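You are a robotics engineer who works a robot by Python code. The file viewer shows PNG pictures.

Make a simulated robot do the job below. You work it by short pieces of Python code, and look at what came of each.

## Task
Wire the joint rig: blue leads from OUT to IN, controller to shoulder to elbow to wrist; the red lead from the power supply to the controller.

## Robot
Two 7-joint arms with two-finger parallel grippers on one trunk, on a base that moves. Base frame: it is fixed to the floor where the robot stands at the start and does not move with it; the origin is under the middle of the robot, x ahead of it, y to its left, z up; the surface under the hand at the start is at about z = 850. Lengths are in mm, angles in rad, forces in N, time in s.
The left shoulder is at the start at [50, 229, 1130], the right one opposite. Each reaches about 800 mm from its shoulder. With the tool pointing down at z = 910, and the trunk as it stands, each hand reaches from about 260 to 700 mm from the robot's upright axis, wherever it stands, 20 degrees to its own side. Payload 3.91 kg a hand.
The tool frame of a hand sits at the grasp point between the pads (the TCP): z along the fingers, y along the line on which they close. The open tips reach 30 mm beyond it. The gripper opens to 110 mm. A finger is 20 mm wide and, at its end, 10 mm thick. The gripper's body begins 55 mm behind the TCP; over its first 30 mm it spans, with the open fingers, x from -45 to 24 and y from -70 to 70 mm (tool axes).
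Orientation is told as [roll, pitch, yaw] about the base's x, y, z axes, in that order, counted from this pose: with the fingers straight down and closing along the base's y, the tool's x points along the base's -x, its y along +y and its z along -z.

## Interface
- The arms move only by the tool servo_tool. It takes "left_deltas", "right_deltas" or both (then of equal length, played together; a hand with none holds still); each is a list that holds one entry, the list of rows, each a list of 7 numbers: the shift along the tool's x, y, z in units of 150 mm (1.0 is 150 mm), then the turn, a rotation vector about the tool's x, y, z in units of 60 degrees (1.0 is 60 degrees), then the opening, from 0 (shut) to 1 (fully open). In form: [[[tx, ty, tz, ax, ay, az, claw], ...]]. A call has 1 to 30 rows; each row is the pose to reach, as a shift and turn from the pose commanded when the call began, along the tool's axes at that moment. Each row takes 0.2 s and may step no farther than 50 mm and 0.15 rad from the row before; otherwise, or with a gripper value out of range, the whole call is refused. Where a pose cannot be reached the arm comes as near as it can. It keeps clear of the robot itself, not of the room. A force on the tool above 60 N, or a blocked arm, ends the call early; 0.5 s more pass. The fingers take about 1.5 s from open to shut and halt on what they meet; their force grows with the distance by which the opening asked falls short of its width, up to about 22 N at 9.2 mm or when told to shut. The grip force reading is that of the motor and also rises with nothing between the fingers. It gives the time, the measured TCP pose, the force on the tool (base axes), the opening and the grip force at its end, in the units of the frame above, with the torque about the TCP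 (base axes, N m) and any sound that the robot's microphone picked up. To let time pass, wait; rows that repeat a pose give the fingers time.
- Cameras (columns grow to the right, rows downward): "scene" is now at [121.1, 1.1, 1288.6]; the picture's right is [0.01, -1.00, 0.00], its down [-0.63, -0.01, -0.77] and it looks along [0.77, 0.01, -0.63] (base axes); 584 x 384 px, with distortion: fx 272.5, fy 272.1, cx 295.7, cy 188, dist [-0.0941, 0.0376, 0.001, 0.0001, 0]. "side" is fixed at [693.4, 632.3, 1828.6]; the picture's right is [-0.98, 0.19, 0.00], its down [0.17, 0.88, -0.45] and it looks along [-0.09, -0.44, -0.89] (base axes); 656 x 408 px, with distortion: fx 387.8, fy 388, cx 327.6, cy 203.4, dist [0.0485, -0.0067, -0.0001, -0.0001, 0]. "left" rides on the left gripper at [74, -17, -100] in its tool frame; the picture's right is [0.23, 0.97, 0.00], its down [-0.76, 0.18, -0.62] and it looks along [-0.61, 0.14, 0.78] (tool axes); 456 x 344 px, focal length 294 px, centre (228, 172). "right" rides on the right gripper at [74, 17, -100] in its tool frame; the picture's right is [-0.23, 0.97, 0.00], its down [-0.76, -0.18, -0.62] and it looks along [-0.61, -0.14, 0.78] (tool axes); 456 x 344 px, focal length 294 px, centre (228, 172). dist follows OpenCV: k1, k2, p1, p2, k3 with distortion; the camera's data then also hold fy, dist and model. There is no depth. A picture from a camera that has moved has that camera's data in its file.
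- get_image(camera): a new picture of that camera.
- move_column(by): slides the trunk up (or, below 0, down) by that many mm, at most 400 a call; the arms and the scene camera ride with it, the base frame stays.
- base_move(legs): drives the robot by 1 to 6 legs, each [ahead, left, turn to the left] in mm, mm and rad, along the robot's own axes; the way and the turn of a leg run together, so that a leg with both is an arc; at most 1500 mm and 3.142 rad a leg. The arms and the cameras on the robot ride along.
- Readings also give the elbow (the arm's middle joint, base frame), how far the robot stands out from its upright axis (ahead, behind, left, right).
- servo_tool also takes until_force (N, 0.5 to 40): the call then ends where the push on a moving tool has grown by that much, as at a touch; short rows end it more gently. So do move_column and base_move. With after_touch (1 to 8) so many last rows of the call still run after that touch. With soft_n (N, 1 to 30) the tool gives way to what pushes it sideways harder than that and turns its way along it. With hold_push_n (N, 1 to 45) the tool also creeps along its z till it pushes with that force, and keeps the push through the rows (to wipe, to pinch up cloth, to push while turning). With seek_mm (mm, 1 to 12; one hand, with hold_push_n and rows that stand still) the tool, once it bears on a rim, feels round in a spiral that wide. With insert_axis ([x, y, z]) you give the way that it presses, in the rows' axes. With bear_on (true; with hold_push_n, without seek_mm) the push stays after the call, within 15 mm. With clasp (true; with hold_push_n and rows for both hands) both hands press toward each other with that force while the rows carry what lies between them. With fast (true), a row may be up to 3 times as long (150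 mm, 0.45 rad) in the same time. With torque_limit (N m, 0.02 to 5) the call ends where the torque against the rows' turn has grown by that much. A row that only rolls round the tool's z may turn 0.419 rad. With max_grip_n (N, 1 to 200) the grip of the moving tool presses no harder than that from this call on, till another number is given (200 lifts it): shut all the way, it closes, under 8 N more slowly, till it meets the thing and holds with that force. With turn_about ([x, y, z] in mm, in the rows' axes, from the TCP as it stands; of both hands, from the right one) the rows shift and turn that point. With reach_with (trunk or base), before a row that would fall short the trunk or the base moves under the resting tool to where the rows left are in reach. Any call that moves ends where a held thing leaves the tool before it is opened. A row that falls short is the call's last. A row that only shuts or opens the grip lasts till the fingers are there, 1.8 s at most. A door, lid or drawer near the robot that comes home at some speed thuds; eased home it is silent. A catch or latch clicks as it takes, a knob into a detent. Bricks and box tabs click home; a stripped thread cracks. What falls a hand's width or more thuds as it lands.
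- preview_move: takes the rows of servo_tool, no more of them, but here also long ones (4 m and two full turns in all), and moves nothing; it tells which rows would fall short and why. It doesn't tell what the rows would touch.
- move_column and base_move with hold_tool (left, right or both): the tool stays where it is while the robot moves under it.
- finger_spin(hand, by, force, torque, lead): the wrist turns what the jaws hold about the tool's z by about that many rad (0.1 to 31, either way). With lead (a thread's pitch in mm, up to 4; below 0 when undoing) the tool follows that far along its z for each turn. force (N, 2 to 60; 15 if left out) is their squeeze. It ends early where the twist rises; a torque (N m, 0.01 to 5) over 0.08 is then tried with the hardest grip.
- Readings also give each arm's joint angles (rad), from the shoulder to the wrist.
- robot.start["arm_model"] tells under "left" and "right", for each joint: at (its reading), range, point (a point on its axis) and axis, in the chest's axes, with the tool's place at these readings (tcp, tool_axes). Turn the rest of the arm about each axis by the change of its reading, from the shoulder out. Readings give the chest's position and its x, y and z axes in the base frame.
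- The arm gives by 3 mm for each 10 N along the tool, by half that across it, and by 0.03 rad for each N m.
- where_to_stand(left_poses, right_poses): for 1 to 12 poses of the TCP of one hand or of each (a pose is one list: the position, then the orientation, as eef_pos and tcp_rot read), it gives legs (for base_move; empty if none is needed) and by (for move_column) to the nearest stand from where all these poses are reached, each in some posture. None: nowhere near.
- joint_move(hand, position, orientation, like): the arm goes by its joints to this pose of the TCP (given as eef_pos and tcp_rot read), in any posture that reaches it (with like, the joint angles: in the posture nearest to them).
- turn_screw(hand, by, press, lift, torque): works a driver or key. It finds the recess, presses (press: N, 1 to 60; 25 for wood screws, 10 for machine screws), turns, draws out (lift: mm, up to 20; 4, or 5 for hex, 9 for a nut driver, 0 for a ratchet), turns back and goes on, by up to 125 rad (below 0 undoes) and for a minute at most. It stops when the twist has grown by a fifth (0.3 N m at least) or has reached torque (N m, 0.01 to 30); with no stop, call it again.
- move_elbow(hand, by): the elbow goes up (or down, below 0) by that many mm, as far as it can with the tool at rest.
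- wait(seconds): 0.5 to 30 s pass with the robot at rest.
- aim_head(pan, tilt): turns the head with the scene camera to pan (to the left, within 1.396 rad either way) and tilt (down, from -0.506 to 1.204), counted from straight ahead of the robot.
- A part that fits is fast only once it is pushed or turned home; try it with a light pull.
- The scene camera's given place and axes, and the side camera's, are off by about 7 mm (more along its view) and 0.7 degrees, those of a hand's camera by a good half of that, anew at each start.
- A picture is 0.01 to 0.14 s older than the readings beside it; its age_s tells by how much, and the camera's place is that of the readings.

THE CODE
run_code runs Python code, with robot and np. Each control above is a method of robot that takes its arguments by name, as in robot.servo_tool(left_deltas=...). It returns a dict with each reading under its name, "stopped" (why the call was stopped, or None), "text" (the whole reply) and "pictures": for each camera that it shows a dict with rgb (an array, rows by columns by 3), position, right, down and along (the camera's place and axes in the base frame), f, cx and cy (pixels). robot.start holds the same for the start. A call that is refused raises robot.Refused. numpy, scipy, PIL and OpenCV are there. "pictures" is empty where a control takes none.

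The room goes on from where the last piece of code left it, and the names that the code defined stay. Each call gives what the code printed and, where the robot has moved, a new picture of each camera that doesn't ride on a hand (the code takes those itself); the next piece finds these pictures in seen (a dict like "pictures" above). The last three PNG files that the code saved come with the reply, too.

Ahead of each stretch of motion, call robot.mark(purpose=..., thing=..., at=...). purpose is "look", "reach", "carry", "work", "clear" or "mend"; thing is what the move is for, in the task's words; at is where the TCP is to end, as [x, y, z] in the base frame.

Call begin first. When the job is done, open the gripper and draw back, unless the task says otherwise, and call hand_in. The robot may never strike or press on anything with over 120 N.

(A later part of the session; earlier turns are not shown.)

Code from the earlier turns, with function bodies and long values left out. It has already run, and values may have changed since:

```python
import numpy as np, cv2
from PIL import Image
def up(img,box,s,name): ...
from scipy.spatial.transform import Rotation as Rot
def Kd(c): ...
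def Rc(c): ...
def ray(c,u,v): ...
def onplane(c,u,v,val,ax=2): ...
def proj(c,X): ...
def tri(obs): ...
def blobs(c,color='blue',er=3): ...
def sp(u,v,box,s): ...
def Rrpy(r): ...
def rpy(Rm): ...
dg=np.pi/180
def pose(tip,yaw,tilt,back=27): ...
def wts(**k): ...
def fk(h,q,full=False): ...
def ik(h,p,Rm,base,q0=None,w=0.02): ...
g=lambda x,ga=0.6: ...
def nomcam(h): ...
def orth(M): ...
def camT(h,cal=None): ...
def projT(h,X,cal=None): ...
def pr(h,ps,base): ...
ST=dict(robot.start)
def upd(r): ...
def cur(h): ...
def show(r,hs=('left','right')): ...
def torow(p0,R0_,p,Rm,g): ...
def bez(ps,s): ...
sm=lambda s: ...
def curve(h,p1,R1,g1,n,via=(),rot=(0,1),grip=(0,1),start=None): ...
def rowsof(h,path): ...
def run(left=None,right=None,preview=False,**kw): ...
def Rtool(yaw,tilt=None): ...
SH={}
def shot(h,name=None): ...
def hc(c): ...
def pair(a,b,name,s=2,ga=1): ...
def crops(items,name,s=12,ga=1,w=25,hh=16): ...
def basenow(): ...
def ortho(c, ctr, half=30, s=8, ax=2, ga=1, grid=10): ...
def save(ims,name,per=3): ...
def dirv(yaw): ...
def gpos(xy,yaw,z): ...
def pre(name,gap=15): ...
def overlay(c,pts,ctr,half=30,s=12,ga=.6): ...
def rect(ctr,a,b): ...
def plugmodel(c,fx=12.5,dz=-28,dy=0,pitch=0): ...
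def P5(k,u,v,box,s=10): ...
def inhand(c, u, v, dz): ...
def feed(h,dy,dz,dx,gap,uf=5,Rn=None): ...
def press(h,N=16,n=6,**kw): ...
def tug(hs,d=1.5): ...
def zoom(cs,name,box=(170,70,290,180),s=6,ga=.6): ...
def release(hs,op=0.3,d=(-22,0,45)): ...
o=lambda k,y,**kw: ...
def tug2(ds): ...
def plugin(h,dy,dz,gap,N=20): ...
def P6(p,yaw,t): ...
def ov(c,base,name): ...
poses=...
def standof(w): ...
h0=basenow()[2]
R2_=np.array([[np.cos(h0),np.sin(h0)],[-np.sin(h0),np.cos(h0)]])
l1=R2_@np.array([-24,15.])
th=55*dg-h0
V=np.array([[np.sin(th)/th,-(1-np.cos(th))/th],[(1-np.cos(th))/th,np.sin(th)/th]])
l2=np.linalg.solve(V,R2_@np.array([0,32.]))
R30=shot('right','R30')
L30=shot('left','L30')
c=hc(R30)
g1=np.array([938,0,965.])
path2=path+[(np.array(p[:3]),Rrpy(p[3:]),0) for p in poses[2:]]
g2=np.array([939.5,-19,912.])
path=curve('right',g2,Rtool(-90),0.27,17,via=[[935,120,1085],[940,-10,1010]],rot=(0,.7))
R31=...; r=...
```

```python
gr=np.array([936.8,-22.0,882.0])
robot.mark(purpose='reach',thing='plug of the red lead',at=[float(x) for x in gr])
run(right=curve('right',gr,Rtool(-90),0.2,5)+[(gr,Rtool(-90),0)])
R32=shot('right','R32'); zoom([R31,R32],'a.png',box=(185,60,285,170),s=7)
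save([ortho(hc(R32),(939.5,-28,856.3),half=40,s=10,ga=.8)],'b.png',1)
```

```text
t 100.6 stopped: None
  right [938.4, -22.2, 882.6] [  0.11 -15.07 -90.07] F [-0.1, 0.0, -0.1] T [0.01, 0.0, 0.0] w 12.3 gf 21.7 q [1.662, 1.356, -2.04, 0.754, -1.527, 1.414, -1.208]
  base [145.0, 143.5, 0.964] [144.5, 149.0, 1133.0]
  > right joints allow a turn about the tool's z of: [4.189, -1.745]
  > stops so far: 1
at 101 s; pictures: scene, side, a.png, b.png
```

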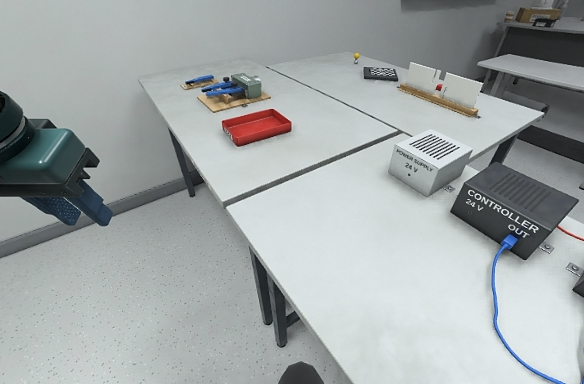

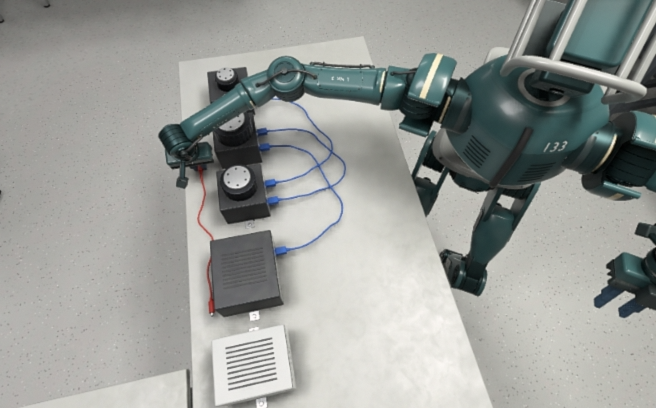

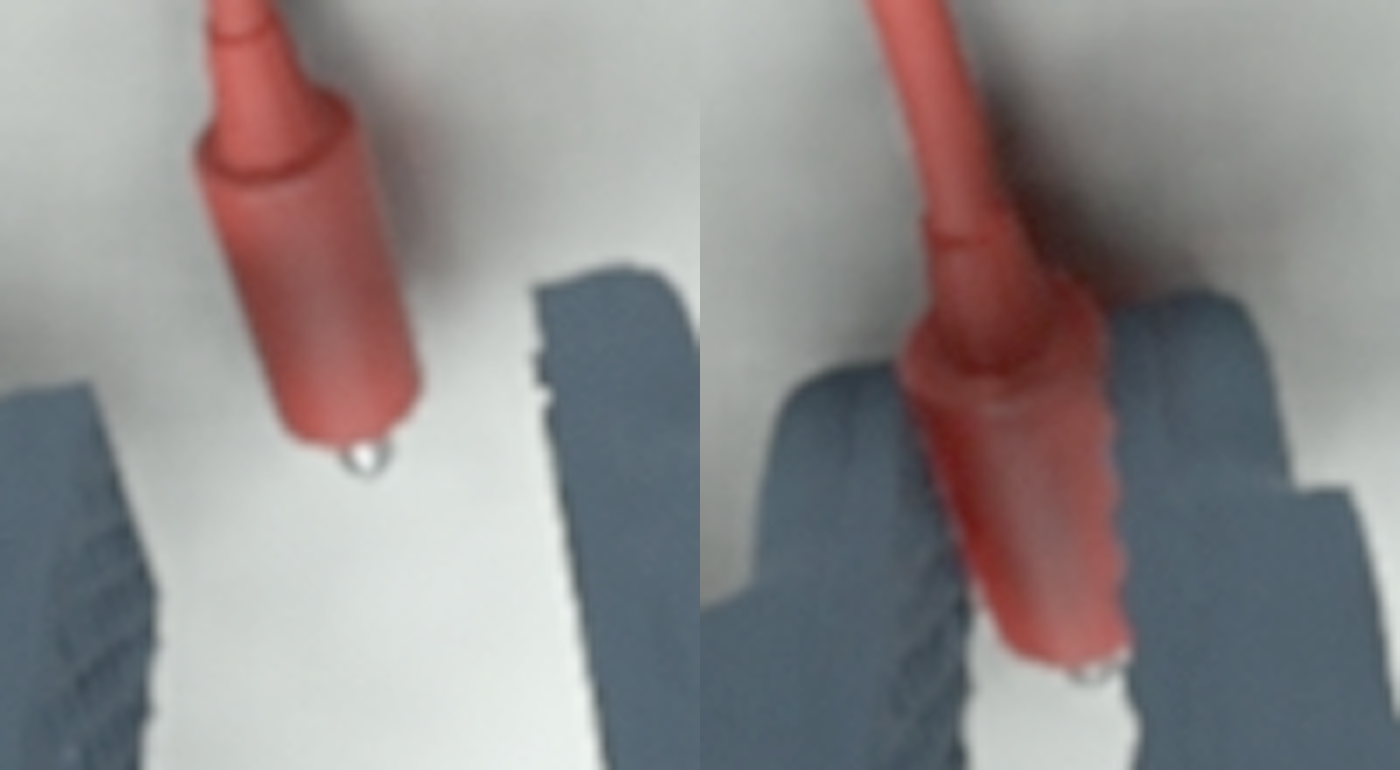

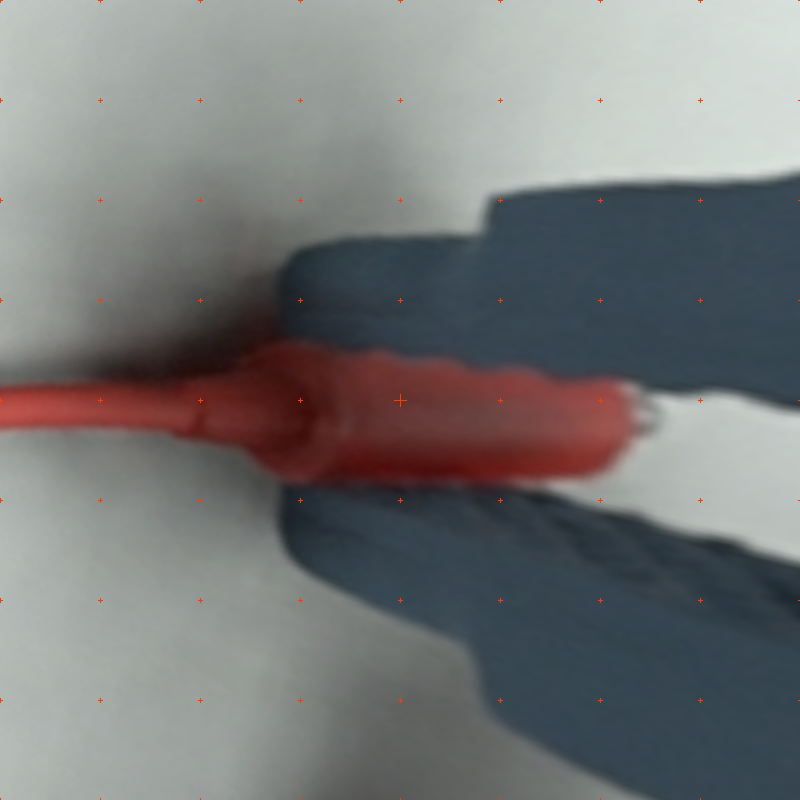

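```python
from scipy.interpolate import CubicSpline,PchipInterpolator
def spline(h,wps,n,gq=0,start=None,ease=.22):
    p0,Ra=cur(h); r0=rpy(Ra)
    W=np.array([list(p0)+[r0[2]/dg,-r0[1]/dg]]+[list(w) for w in wps],float)
    d=np.sqrt(np.sum(np.diff(W[:,:3],axis=0)**2,1)+np.sum((np.diff(W[:,3:],axis=0)*5)**2,1)); s=np.r_[0,np.cumsum(d)]/d.sum()
    cs=CubicSpline(s,W,bc_type='natural')
    t=np.linspace(0,1,2001); v=np.minimum(1,np.minimum(t,1-t)/ease); v=v*v*(3-2*v); S_=np.cumsum(v); S_=(S_-S_[0])/(S_[-1]-S_[0])
    out=[]
    for i in range(1,n+1):
        w=cs(np.interp(i/n,t,S_)); out.append((w[:3],Rtool(w[3],w[4]),gq))
    ps=[(p0,Ra,0)]+out
    print('max step',max(np.linalg.norm(a[0]-b[0]) for a,b in zip(ps[:-1],ps[1:])),max(Rot.from_matrix(a[1].T@b[1]).magnitude() for a,b in zip(ps[:-1],ps[1:])))
    return out
path=spline('right',[(939,0,985,-87,16),(936,105,1160,-58,30),(930,215,1320,-22,52),(912,265,1420,0,64)],28)
print(np.round([p[0] for p in path[::3]]))
r=run(right=path,preview=True)
if 'every row' in r['text']:
    robot.mark(purpose='carry',thing='red lead over the boxes',at=[float(x) for x in path[-1][0]])
    r=run(right=path); print(r['right_elbow'])
    R33=shot('right','R33'); zoom([R32,R33],'a.png',box=(185,60,285,170),s=7)
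```

```text
max step 34.28590901777493 0.10014476518739288
[[ 938.  -22.  884.]
 [ 939.  -14.  926.]
 [ 939.   13. 1020.]
 [ 937.   58. 1099.]
 [ 936.  108. 1164.]
 [ 936.  155. 1227.]
 [ 933.  197. 1289.]
 [ 925.  233. 1355.]
 [ 914.  259. 1408.]
 [ 912.  265. 1420.]]
every row is in reach
t 106.4 stopped: None
  right [911.9, 265.5, 1418.6] [ -0.29 -64.17   0.  ] F [-0.2, -0.2, -0.8] T [0.01, 0.07, 0.01] w 12.3 gf 22.2 q [2.524, 0.74, -2.023, 0.878, -2.094, 1.457, -2.34]
  base [145.0, 143.5, 0.964] [144.8, 148.9, 1132.6]
  > right joints allow a turn about the tool's z of: [5.585, -0.698]
  > stops so far: 1
[607.3, 63.7, 1323.2]
at 107 s; pictures: scene, side, a.png
```

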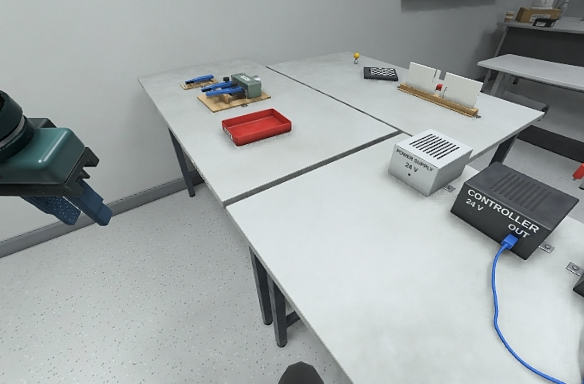

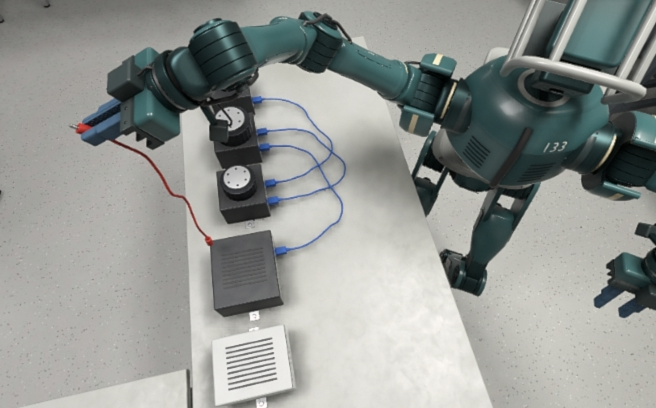

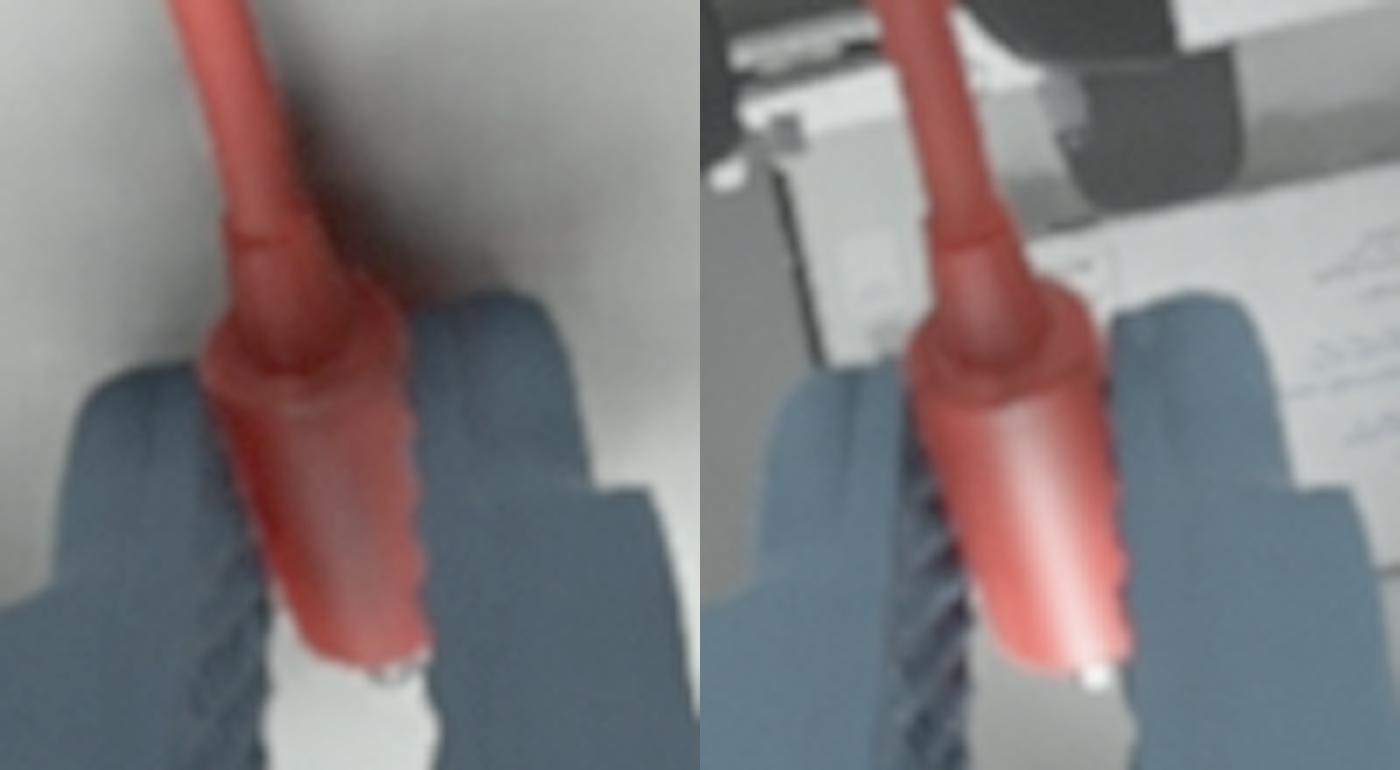

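```python
Sx=robot.get_image(camera='scene')['pictures']['scene']; Dn=robot.get_image(camera='side')['pictures']['side']
crops([(Sx['rgb'],(565,172)),(Dn['rgb'],(207,238)),(seen['side']['rgb'],(207,238))],'a.png',s=10,hh=22)
bs=blobs(Sx,'red',3); bd=blobs(Dn,'red',3); print(bs,bd)
print(tri([(Sx,578,173),(Dn,209,240)]))
print('PS',tri([(hc(SH['L1']),319,207.5),(hc(SH['L29']),90.5,185.7)]), onplane(hc(SH['L1']),319,207.5,757.5,0),onplane(hc(SH['L29']),90.5,185.7,757.5,0))
```

```text
[(array([439.,  86.]), np.int32(9)), (array([256.08, 125.19]), np.int32(1492)), (array([579.55, 172.98]), np.int32(88))] [(array([ 82.08, 127.55]), np.int32(86)), (array([210.  , 239.09]), np.int32(35))]
(array([ 893.85,  267.96, 1002.31]), [np.float64(4.871426695114752), np.float64(4.871426695114742)])
PS (array([758.34, 536.03, 880.05]), [np.float64(0.20131416442005043), np.float64(0.2013141644200373)]) [757.5  535.31 880.79] [757.5  535.99 880.68]
at 108 s; pictures: a.png
```

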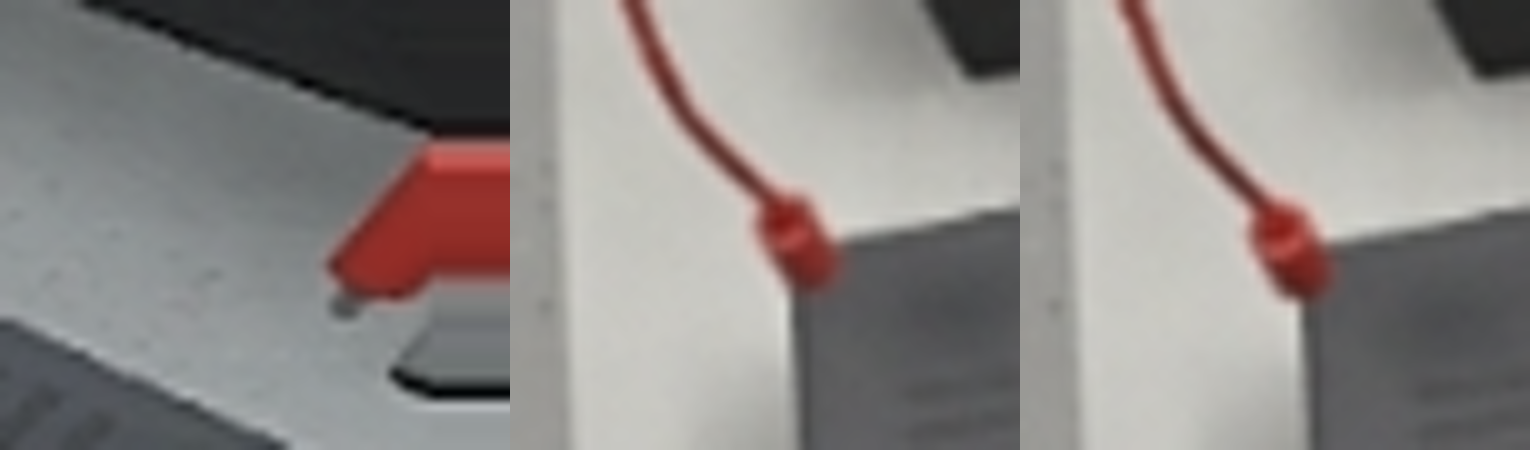

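```python
p1=spline('right',[(830,330,1418,6,62),(745,385,1398,10,58),(708,402,1325,12,53)],16,ease=.35)
keep=dict(ST); ST['right_eef_pos']=p1[-1][0]; ST['right_tcp_rot']=rpy(p1[-1][1])
W2=[(690,403,1280,12,50),(625,404,1210,12,42),(548,420,1128,10,33),(528,482,1040,6,23),(585,534,962,2,16),(712,535.8,906.5,0,15)]
p2=spline('right',W2,30,ease=.18)
ST.update(keep)
print(np.round([p[0] for p in p1[::2]+p2[::2]]))
r=run(right=p1[1::2]+p2[1::2],preview=True)
if 'every row' in r['text']:
    robot.mark(purpose='carry',thing='red lead to the power supply',at=[712,535.8,906.5])
    r=run(right=p1)
    if r['stopped'] is None:
        r=run(right=spline('right',W2,30,ease=.18))
    R34=shot('right','R34'); zoom([R32,R34],'a.png',box=(185,70,285,190),s=7); up(g(R34['rgb'],.8),(0,0,456,260),3,'b.png')
```

```text
max step 30.27220391759144 0.029353286428620253
max step 26.639866131586118 0.04196502354990066
[[ 911.  266. 1419.]
 [ 899.  276. 1419.]
 [ 865.  304. 1418.]
 [ 818.  338. 1418.]
 [ 769.  371. 1411.]
 [ 732.  392. 1383.]
 [ 714.  400. 1343.]
 [ 708.  402. 1326.]
 [ 708.  402. 1324.]
 [ 702.  402. 1309.]
 [ 685.  403. 1272.]
 [ 653.  404. 1235.]
 [ 615.  404. 1201.]
 [ 579.  408. 1166.]
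 [ 549.  419. 1130.]
 [ 530.  442. 1092.]
 [ 526.  472. 1053.]
 [ 538.  501. 1015.]
 [ 565.  525.  979.]
 [ 605.  539.  949.]
 [ 652.  541.  927.]
 [ 694.  538.  912.]
 [ 711.  536.  907.]]
every row is in reach
t 111.5 stopped: None
  right [707.6, 401.9, 1325.4] [  0.11 -52.71  12.15] F [0.3, -0.3, -0.3] T [0.01, -0.04, 0.01] w 12.2 gf 21.6 q [2.473, 0.658, -1.892, 1.47, -1.838, 1.752, -1.845]
  base [145.0, 143.5, 0.964] [144.7, 149.1, 1133.2]
  > right joints allow a turn about the tool's z of: [4.887, -1.047]
  > stops so far: 1
max step 26.63299792490892 0.04197372415988312
t 118.0 stopped: None
  right [711.9, 534.0, 907.2] [  0.   -15.13   0.06] F [0.0, -0.3, -0.8] T [0.01, 0.01, 0.04] w 12.2 gf 21.9 q [1.662, 0.37, -1.965, 0.916, -1.546, 1.318, -1.627]
  base [145.0, 143.5, 0.964] [144.7, 149.1, 1133.0]
  > right joints allow a turn about the tool's z of: [4.538, -1.222]
  > stops so far: 1
at 119 s; pictures: scene, side, a.png, b.png
```

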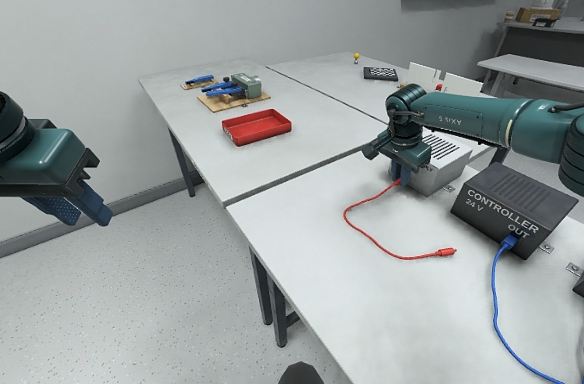

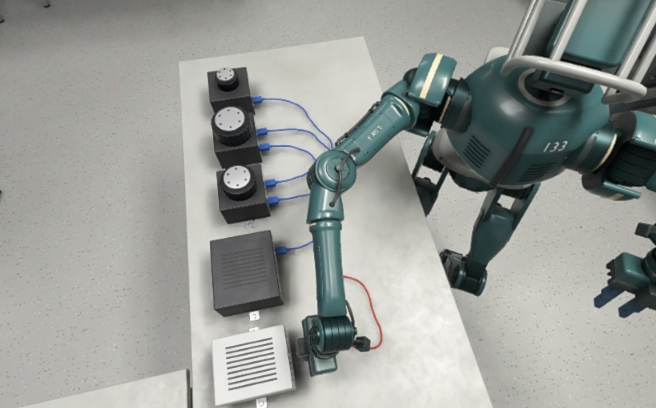

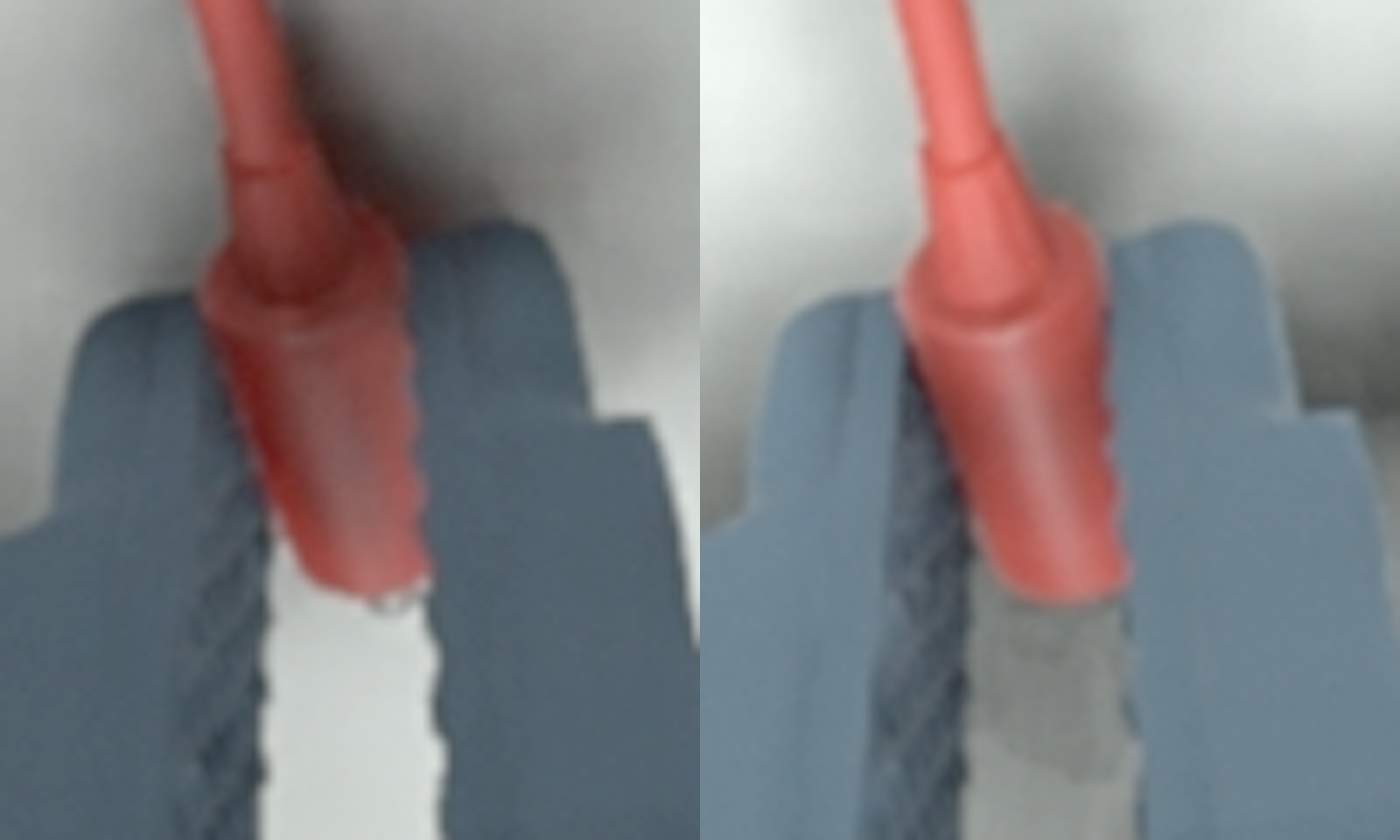

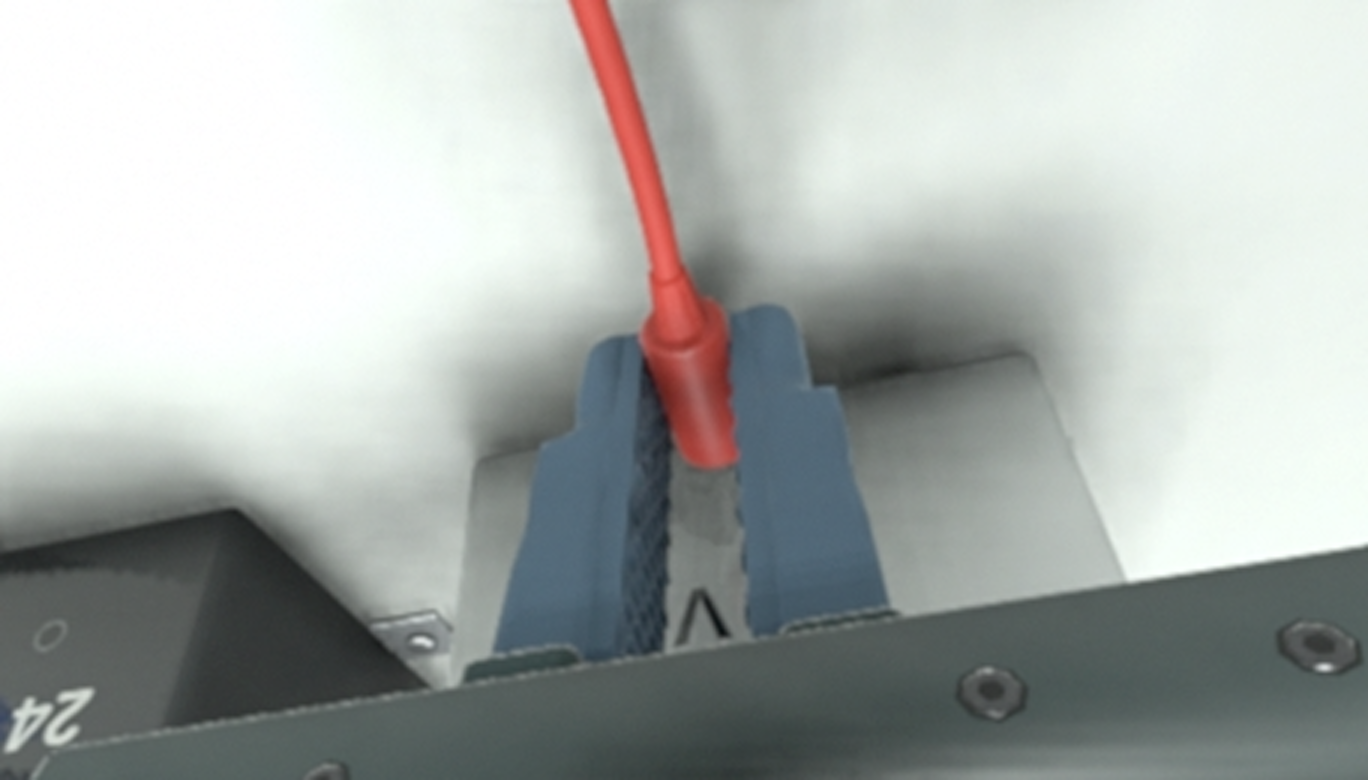

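```python
o2=lambda k,y,half=75,s=4.5,**kw: ortho(hc(SH[k]),(757.5,y,881),half=half,s=s,ax=0,ga=1,grid=10,**kw)
save([o2('R34',535.5),o2('L29',535.5),o2('L1',535.5),ortho(hc(R34),(757.5,370.6,881),half=22.5,s=15,ax=0,ga=.5,grid=5)],'a.png',2)
print(proj(hc(R34),[757.5,535.5,881]))
print('tip in hand',[inhand(R32,*sp(397,600,(185,70),7),dz) for dz in(-25.5,-26,-26.5)])
im=R34['rgb'][140:190,215:265].astype(float); im=np.clip((im-30)*3,0,255).astype(np.uint8)
Image.fromarray(cv2.resize(im,None,fx=14,fy=14,interpolation=cv2.INTER_CUBIC)).save('b.png')
```

```text
[[248.59 170.64]]
tip in hand [array([ 29.05,  -0.03, -25.5 ]), array([ 29.65,  -0.1 , -26.  ]), array([ 30.26,  -0.16, -26.5 ])]
at 119 s; pictures: a.png, b.png
```

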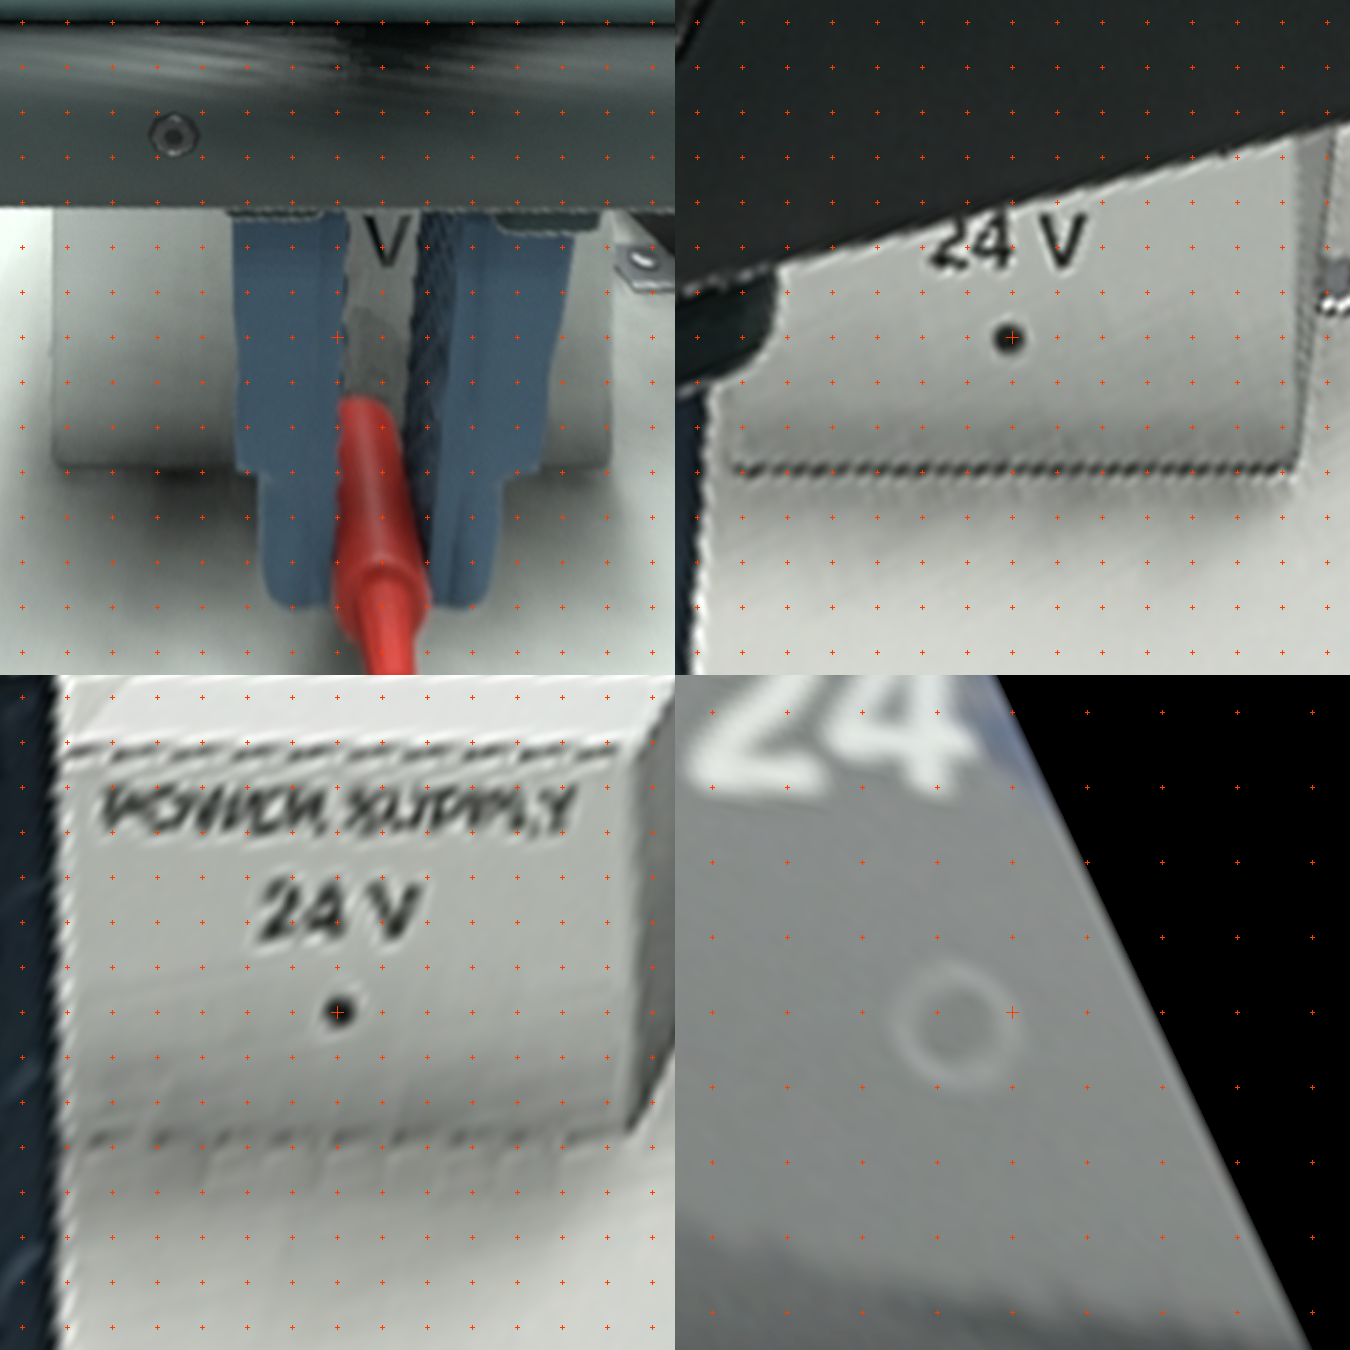

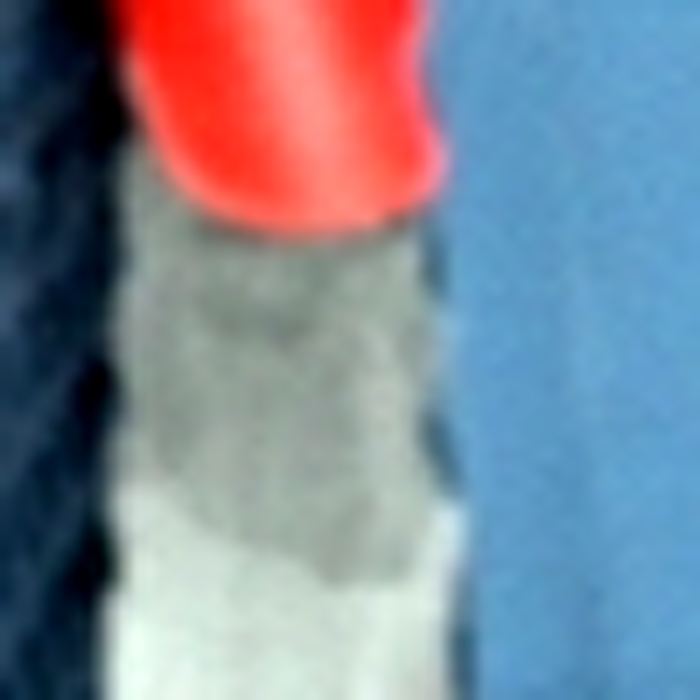

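```python
THING='plug of the red lead into the power supply'
r=feed('right',2.4,-0.3,26,15.5,uf=4)
R35=shot('right','R35'); zoom([R34,R35],'a.png',box=(185,70,285,190),s=7)
save([ortho(hc(R35),(759,536.5,881),half=40,s=9,ax=0,ga=.8,grid=5)],'b.png',1)
```

```text
t 121.5 stopped: stopped in row 7 (right hand): the force on the tool changed by as much as was asked; the commanded pose now lies on the row's line, as far along as the tool got
  right [727.1, 536.4, 906.8] [  0.   -15.3   -0.11] F [0.7, -1.2, 0.9] T [-0.04, -0.1, -0.09] w 12.2 gf 21.8 q [1.642, 0.344, -1.957, 0.813, -1.539, 1.316, -1.696]
  base [145.0, 143.5, 0.964] [144.5, 148.8, 1133.0]
  > right joints allow a turn about the tool's z of: [4.712, -1.222]
  > stops so far: 1
  > stopped in row 7 (right hand): the force on the tool changed by as much as was asked; the commanded pose now lies on the row's line, as far along as the tool got
moved [15.2  2.4 -0.4]
at 122 s; pictures: scene, side, a.png, b.png
```

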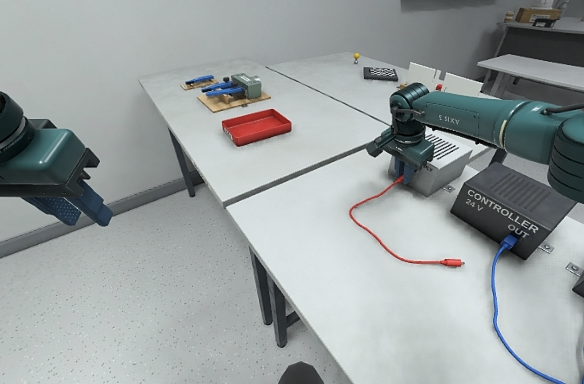

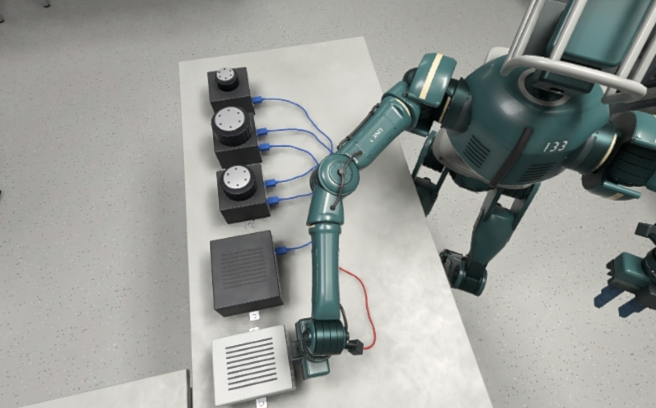

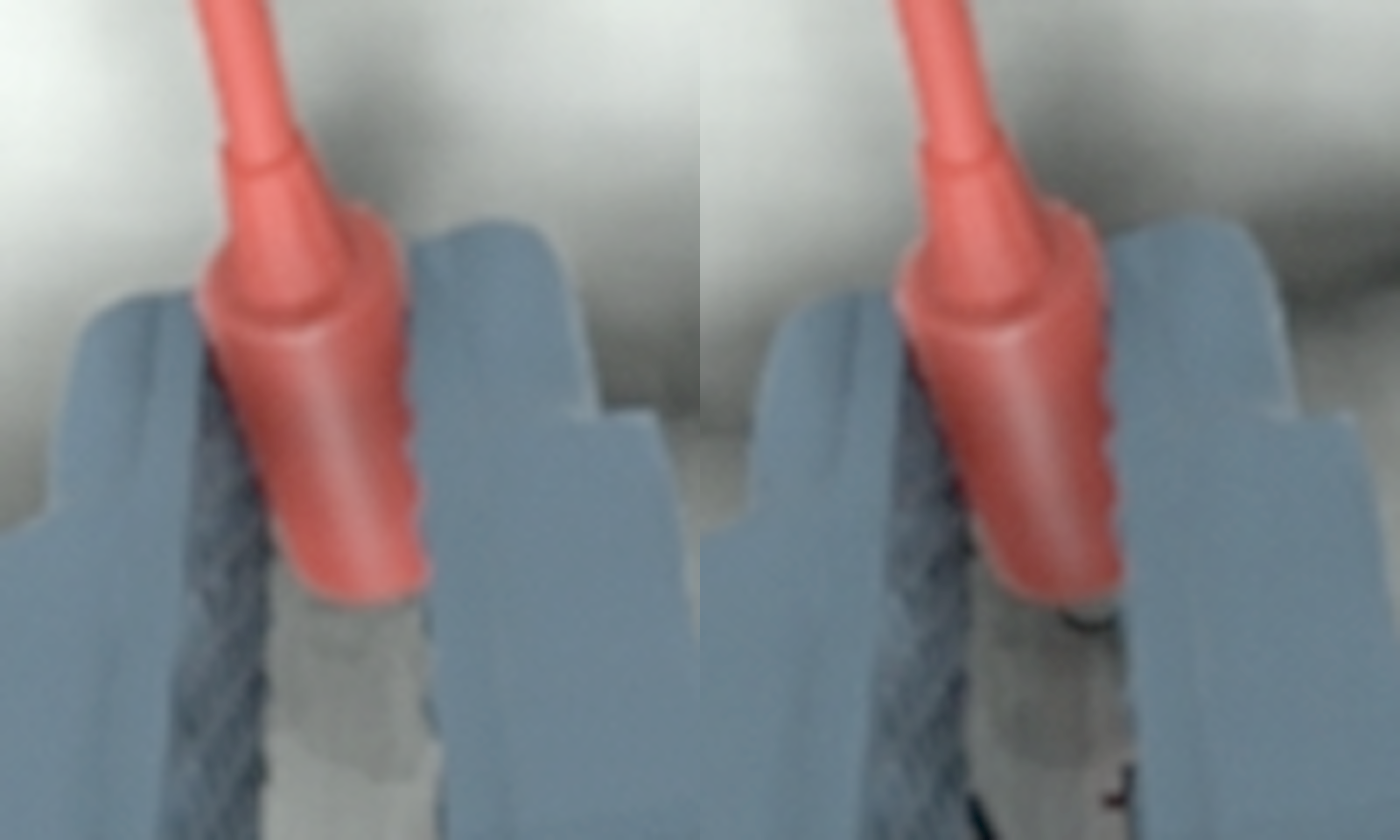

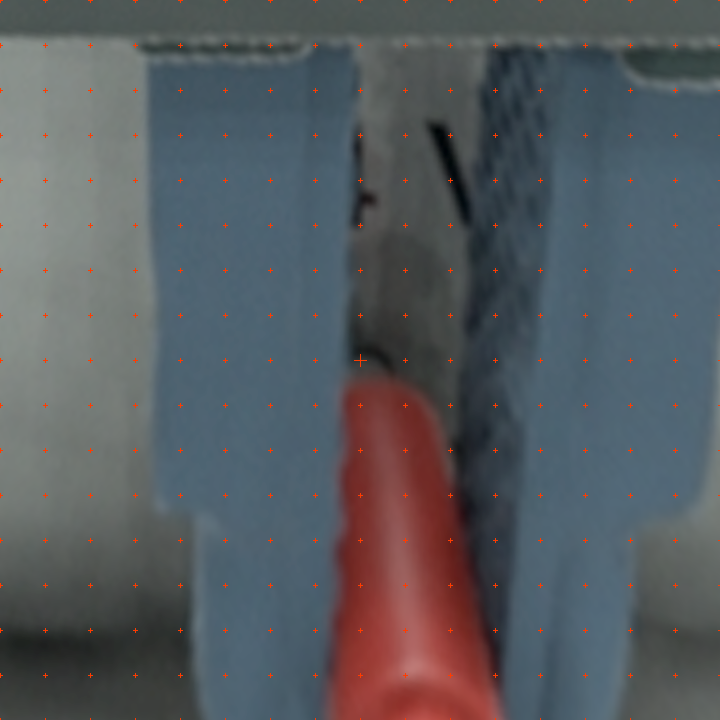

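```python
r=press('right',N=20,n=3,seek_mm=2)
R36=shot('right','R36'); zoom([R35,R36],'a.png',box=(185,70,285,190),s=7)
```

```text
t 124.9 stopped: stopped in row 3 (right hand): it sank and bears again, or is held from two sides; the commanded pose is now the measured one
  right [737.6, 537.2, 908.8] [ -0.86 -11.17   0.63] F [-2.1, -2.2, 0.8] T [-0.07, 0.03, -0.04] w 12.2 gf 22.1 q [1.607, 0.298, -1.913, 0.637, -1.475, 1.363, -1.85]
  base [145.3, 143.5, 0.964] [144.5, 148.9, 1132.9]
  > left_mean force: [0.09, 0.03, -0.05]
  > right_mean force: [-8.39, -2.02, 1.68]
  > right joints allow a turn about the tool's z of: [4.887, -1.047]
  > the right tool went since the first touch: [8.8, 0.1, 1.1]
  > heard: snap
  > stops so far: 1
  > stopped in row 3 (right hand): it sank and bears again, or is held from two sides; the commanded pose is now the measured one
moved [10.5  0.8  2. ]
at 125 s; pictures: scene, side, a.png
```

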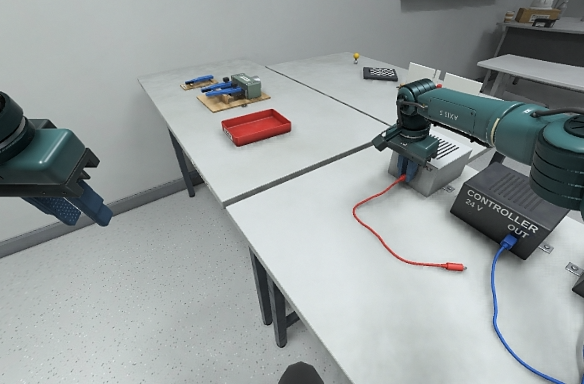

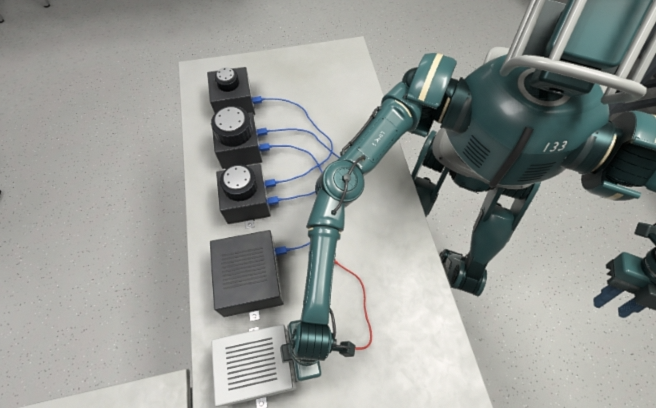

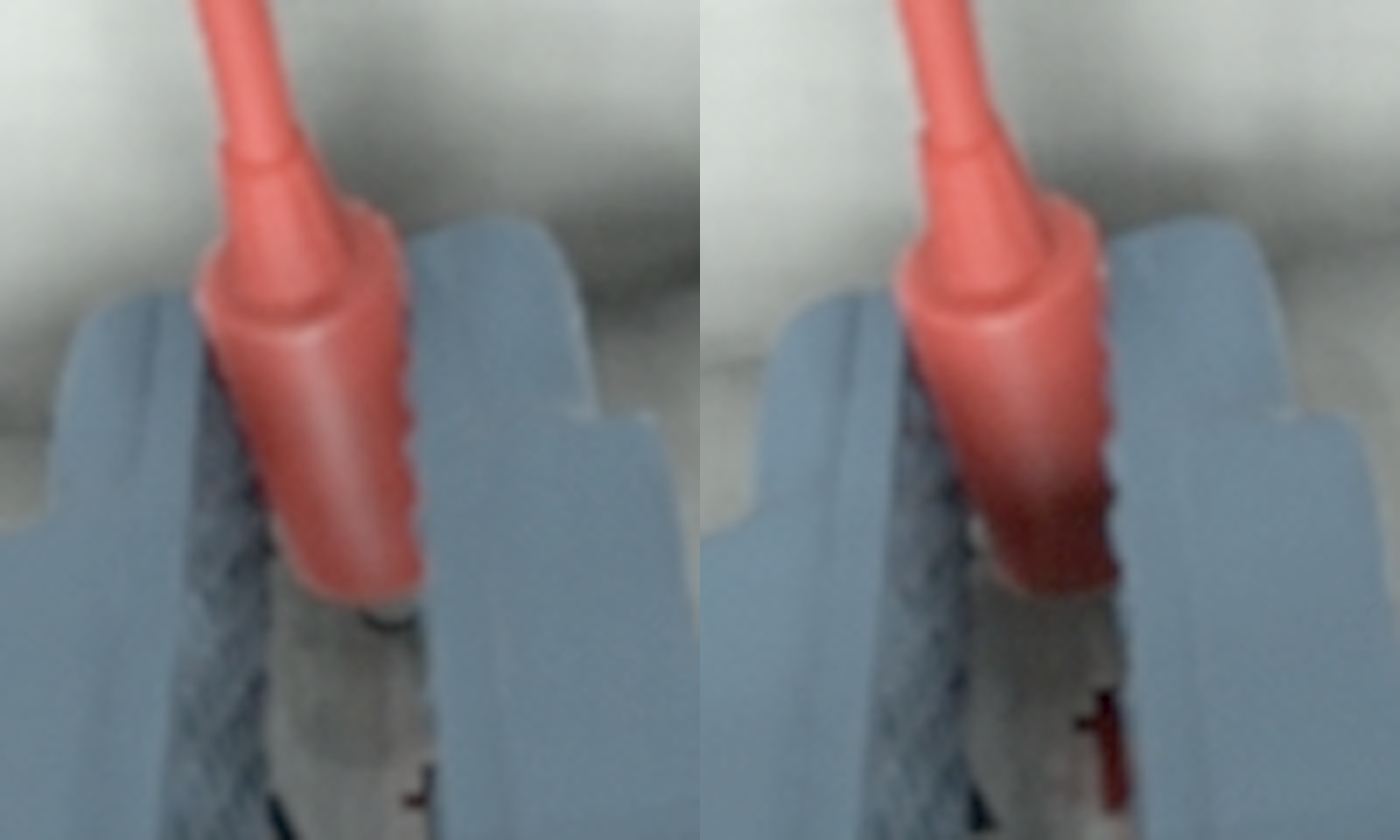

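```python
r=tug2({'right':2.4})
R37=shot('right','R37'); zoom([R36,R37],'a.png',box=(185,70,285,190),s=7)
Sx=seen['scene']
bs=[b for b in blobs(Sx,'red',4) if b[0][0]>400 and b[0][1]>200]; print(bs,[onplane(Sx,*b[0],857) for b in bs])
print('ref cout plug',[onplane(Sx,*b[0],882) for b in blobs(Sx,'blue',5) if b[0][0]>480])
ctr=onplane(Sx,*bs[0][0],857)
save([ortho(Sx,ctr,half=60,s=6)],'b.png',1)
```

```text
t 125.8 stopped: None
  right [737.5, 537.0, 908.7] [ -0.63 -11.4    0.63] F [1.4, 2.4, 1.9] T [0.04, -0.09, 0.05] w 12.2 gf 22.2 q [1.611, 0.311, -1.915, 0.661, -1.48, 1.354, -1.836]
  base [145.1, 143.5, 0.964] [144.6, 149.2, 1133.0]
  > right joints allow a turn about the tool's z of: [4.887, -1.047]
  > stops so far: 1
[(array([454.43, 267.2 ]), np.int32(119))] [array([630.16, 318.99, 857.  ])]
ref cout plug [array([758.83, 283.78, 882.  ]), array([554.02, 137.44, 882.  ])]
at 126 s; pictures: scene, side, a.png, b.png
```

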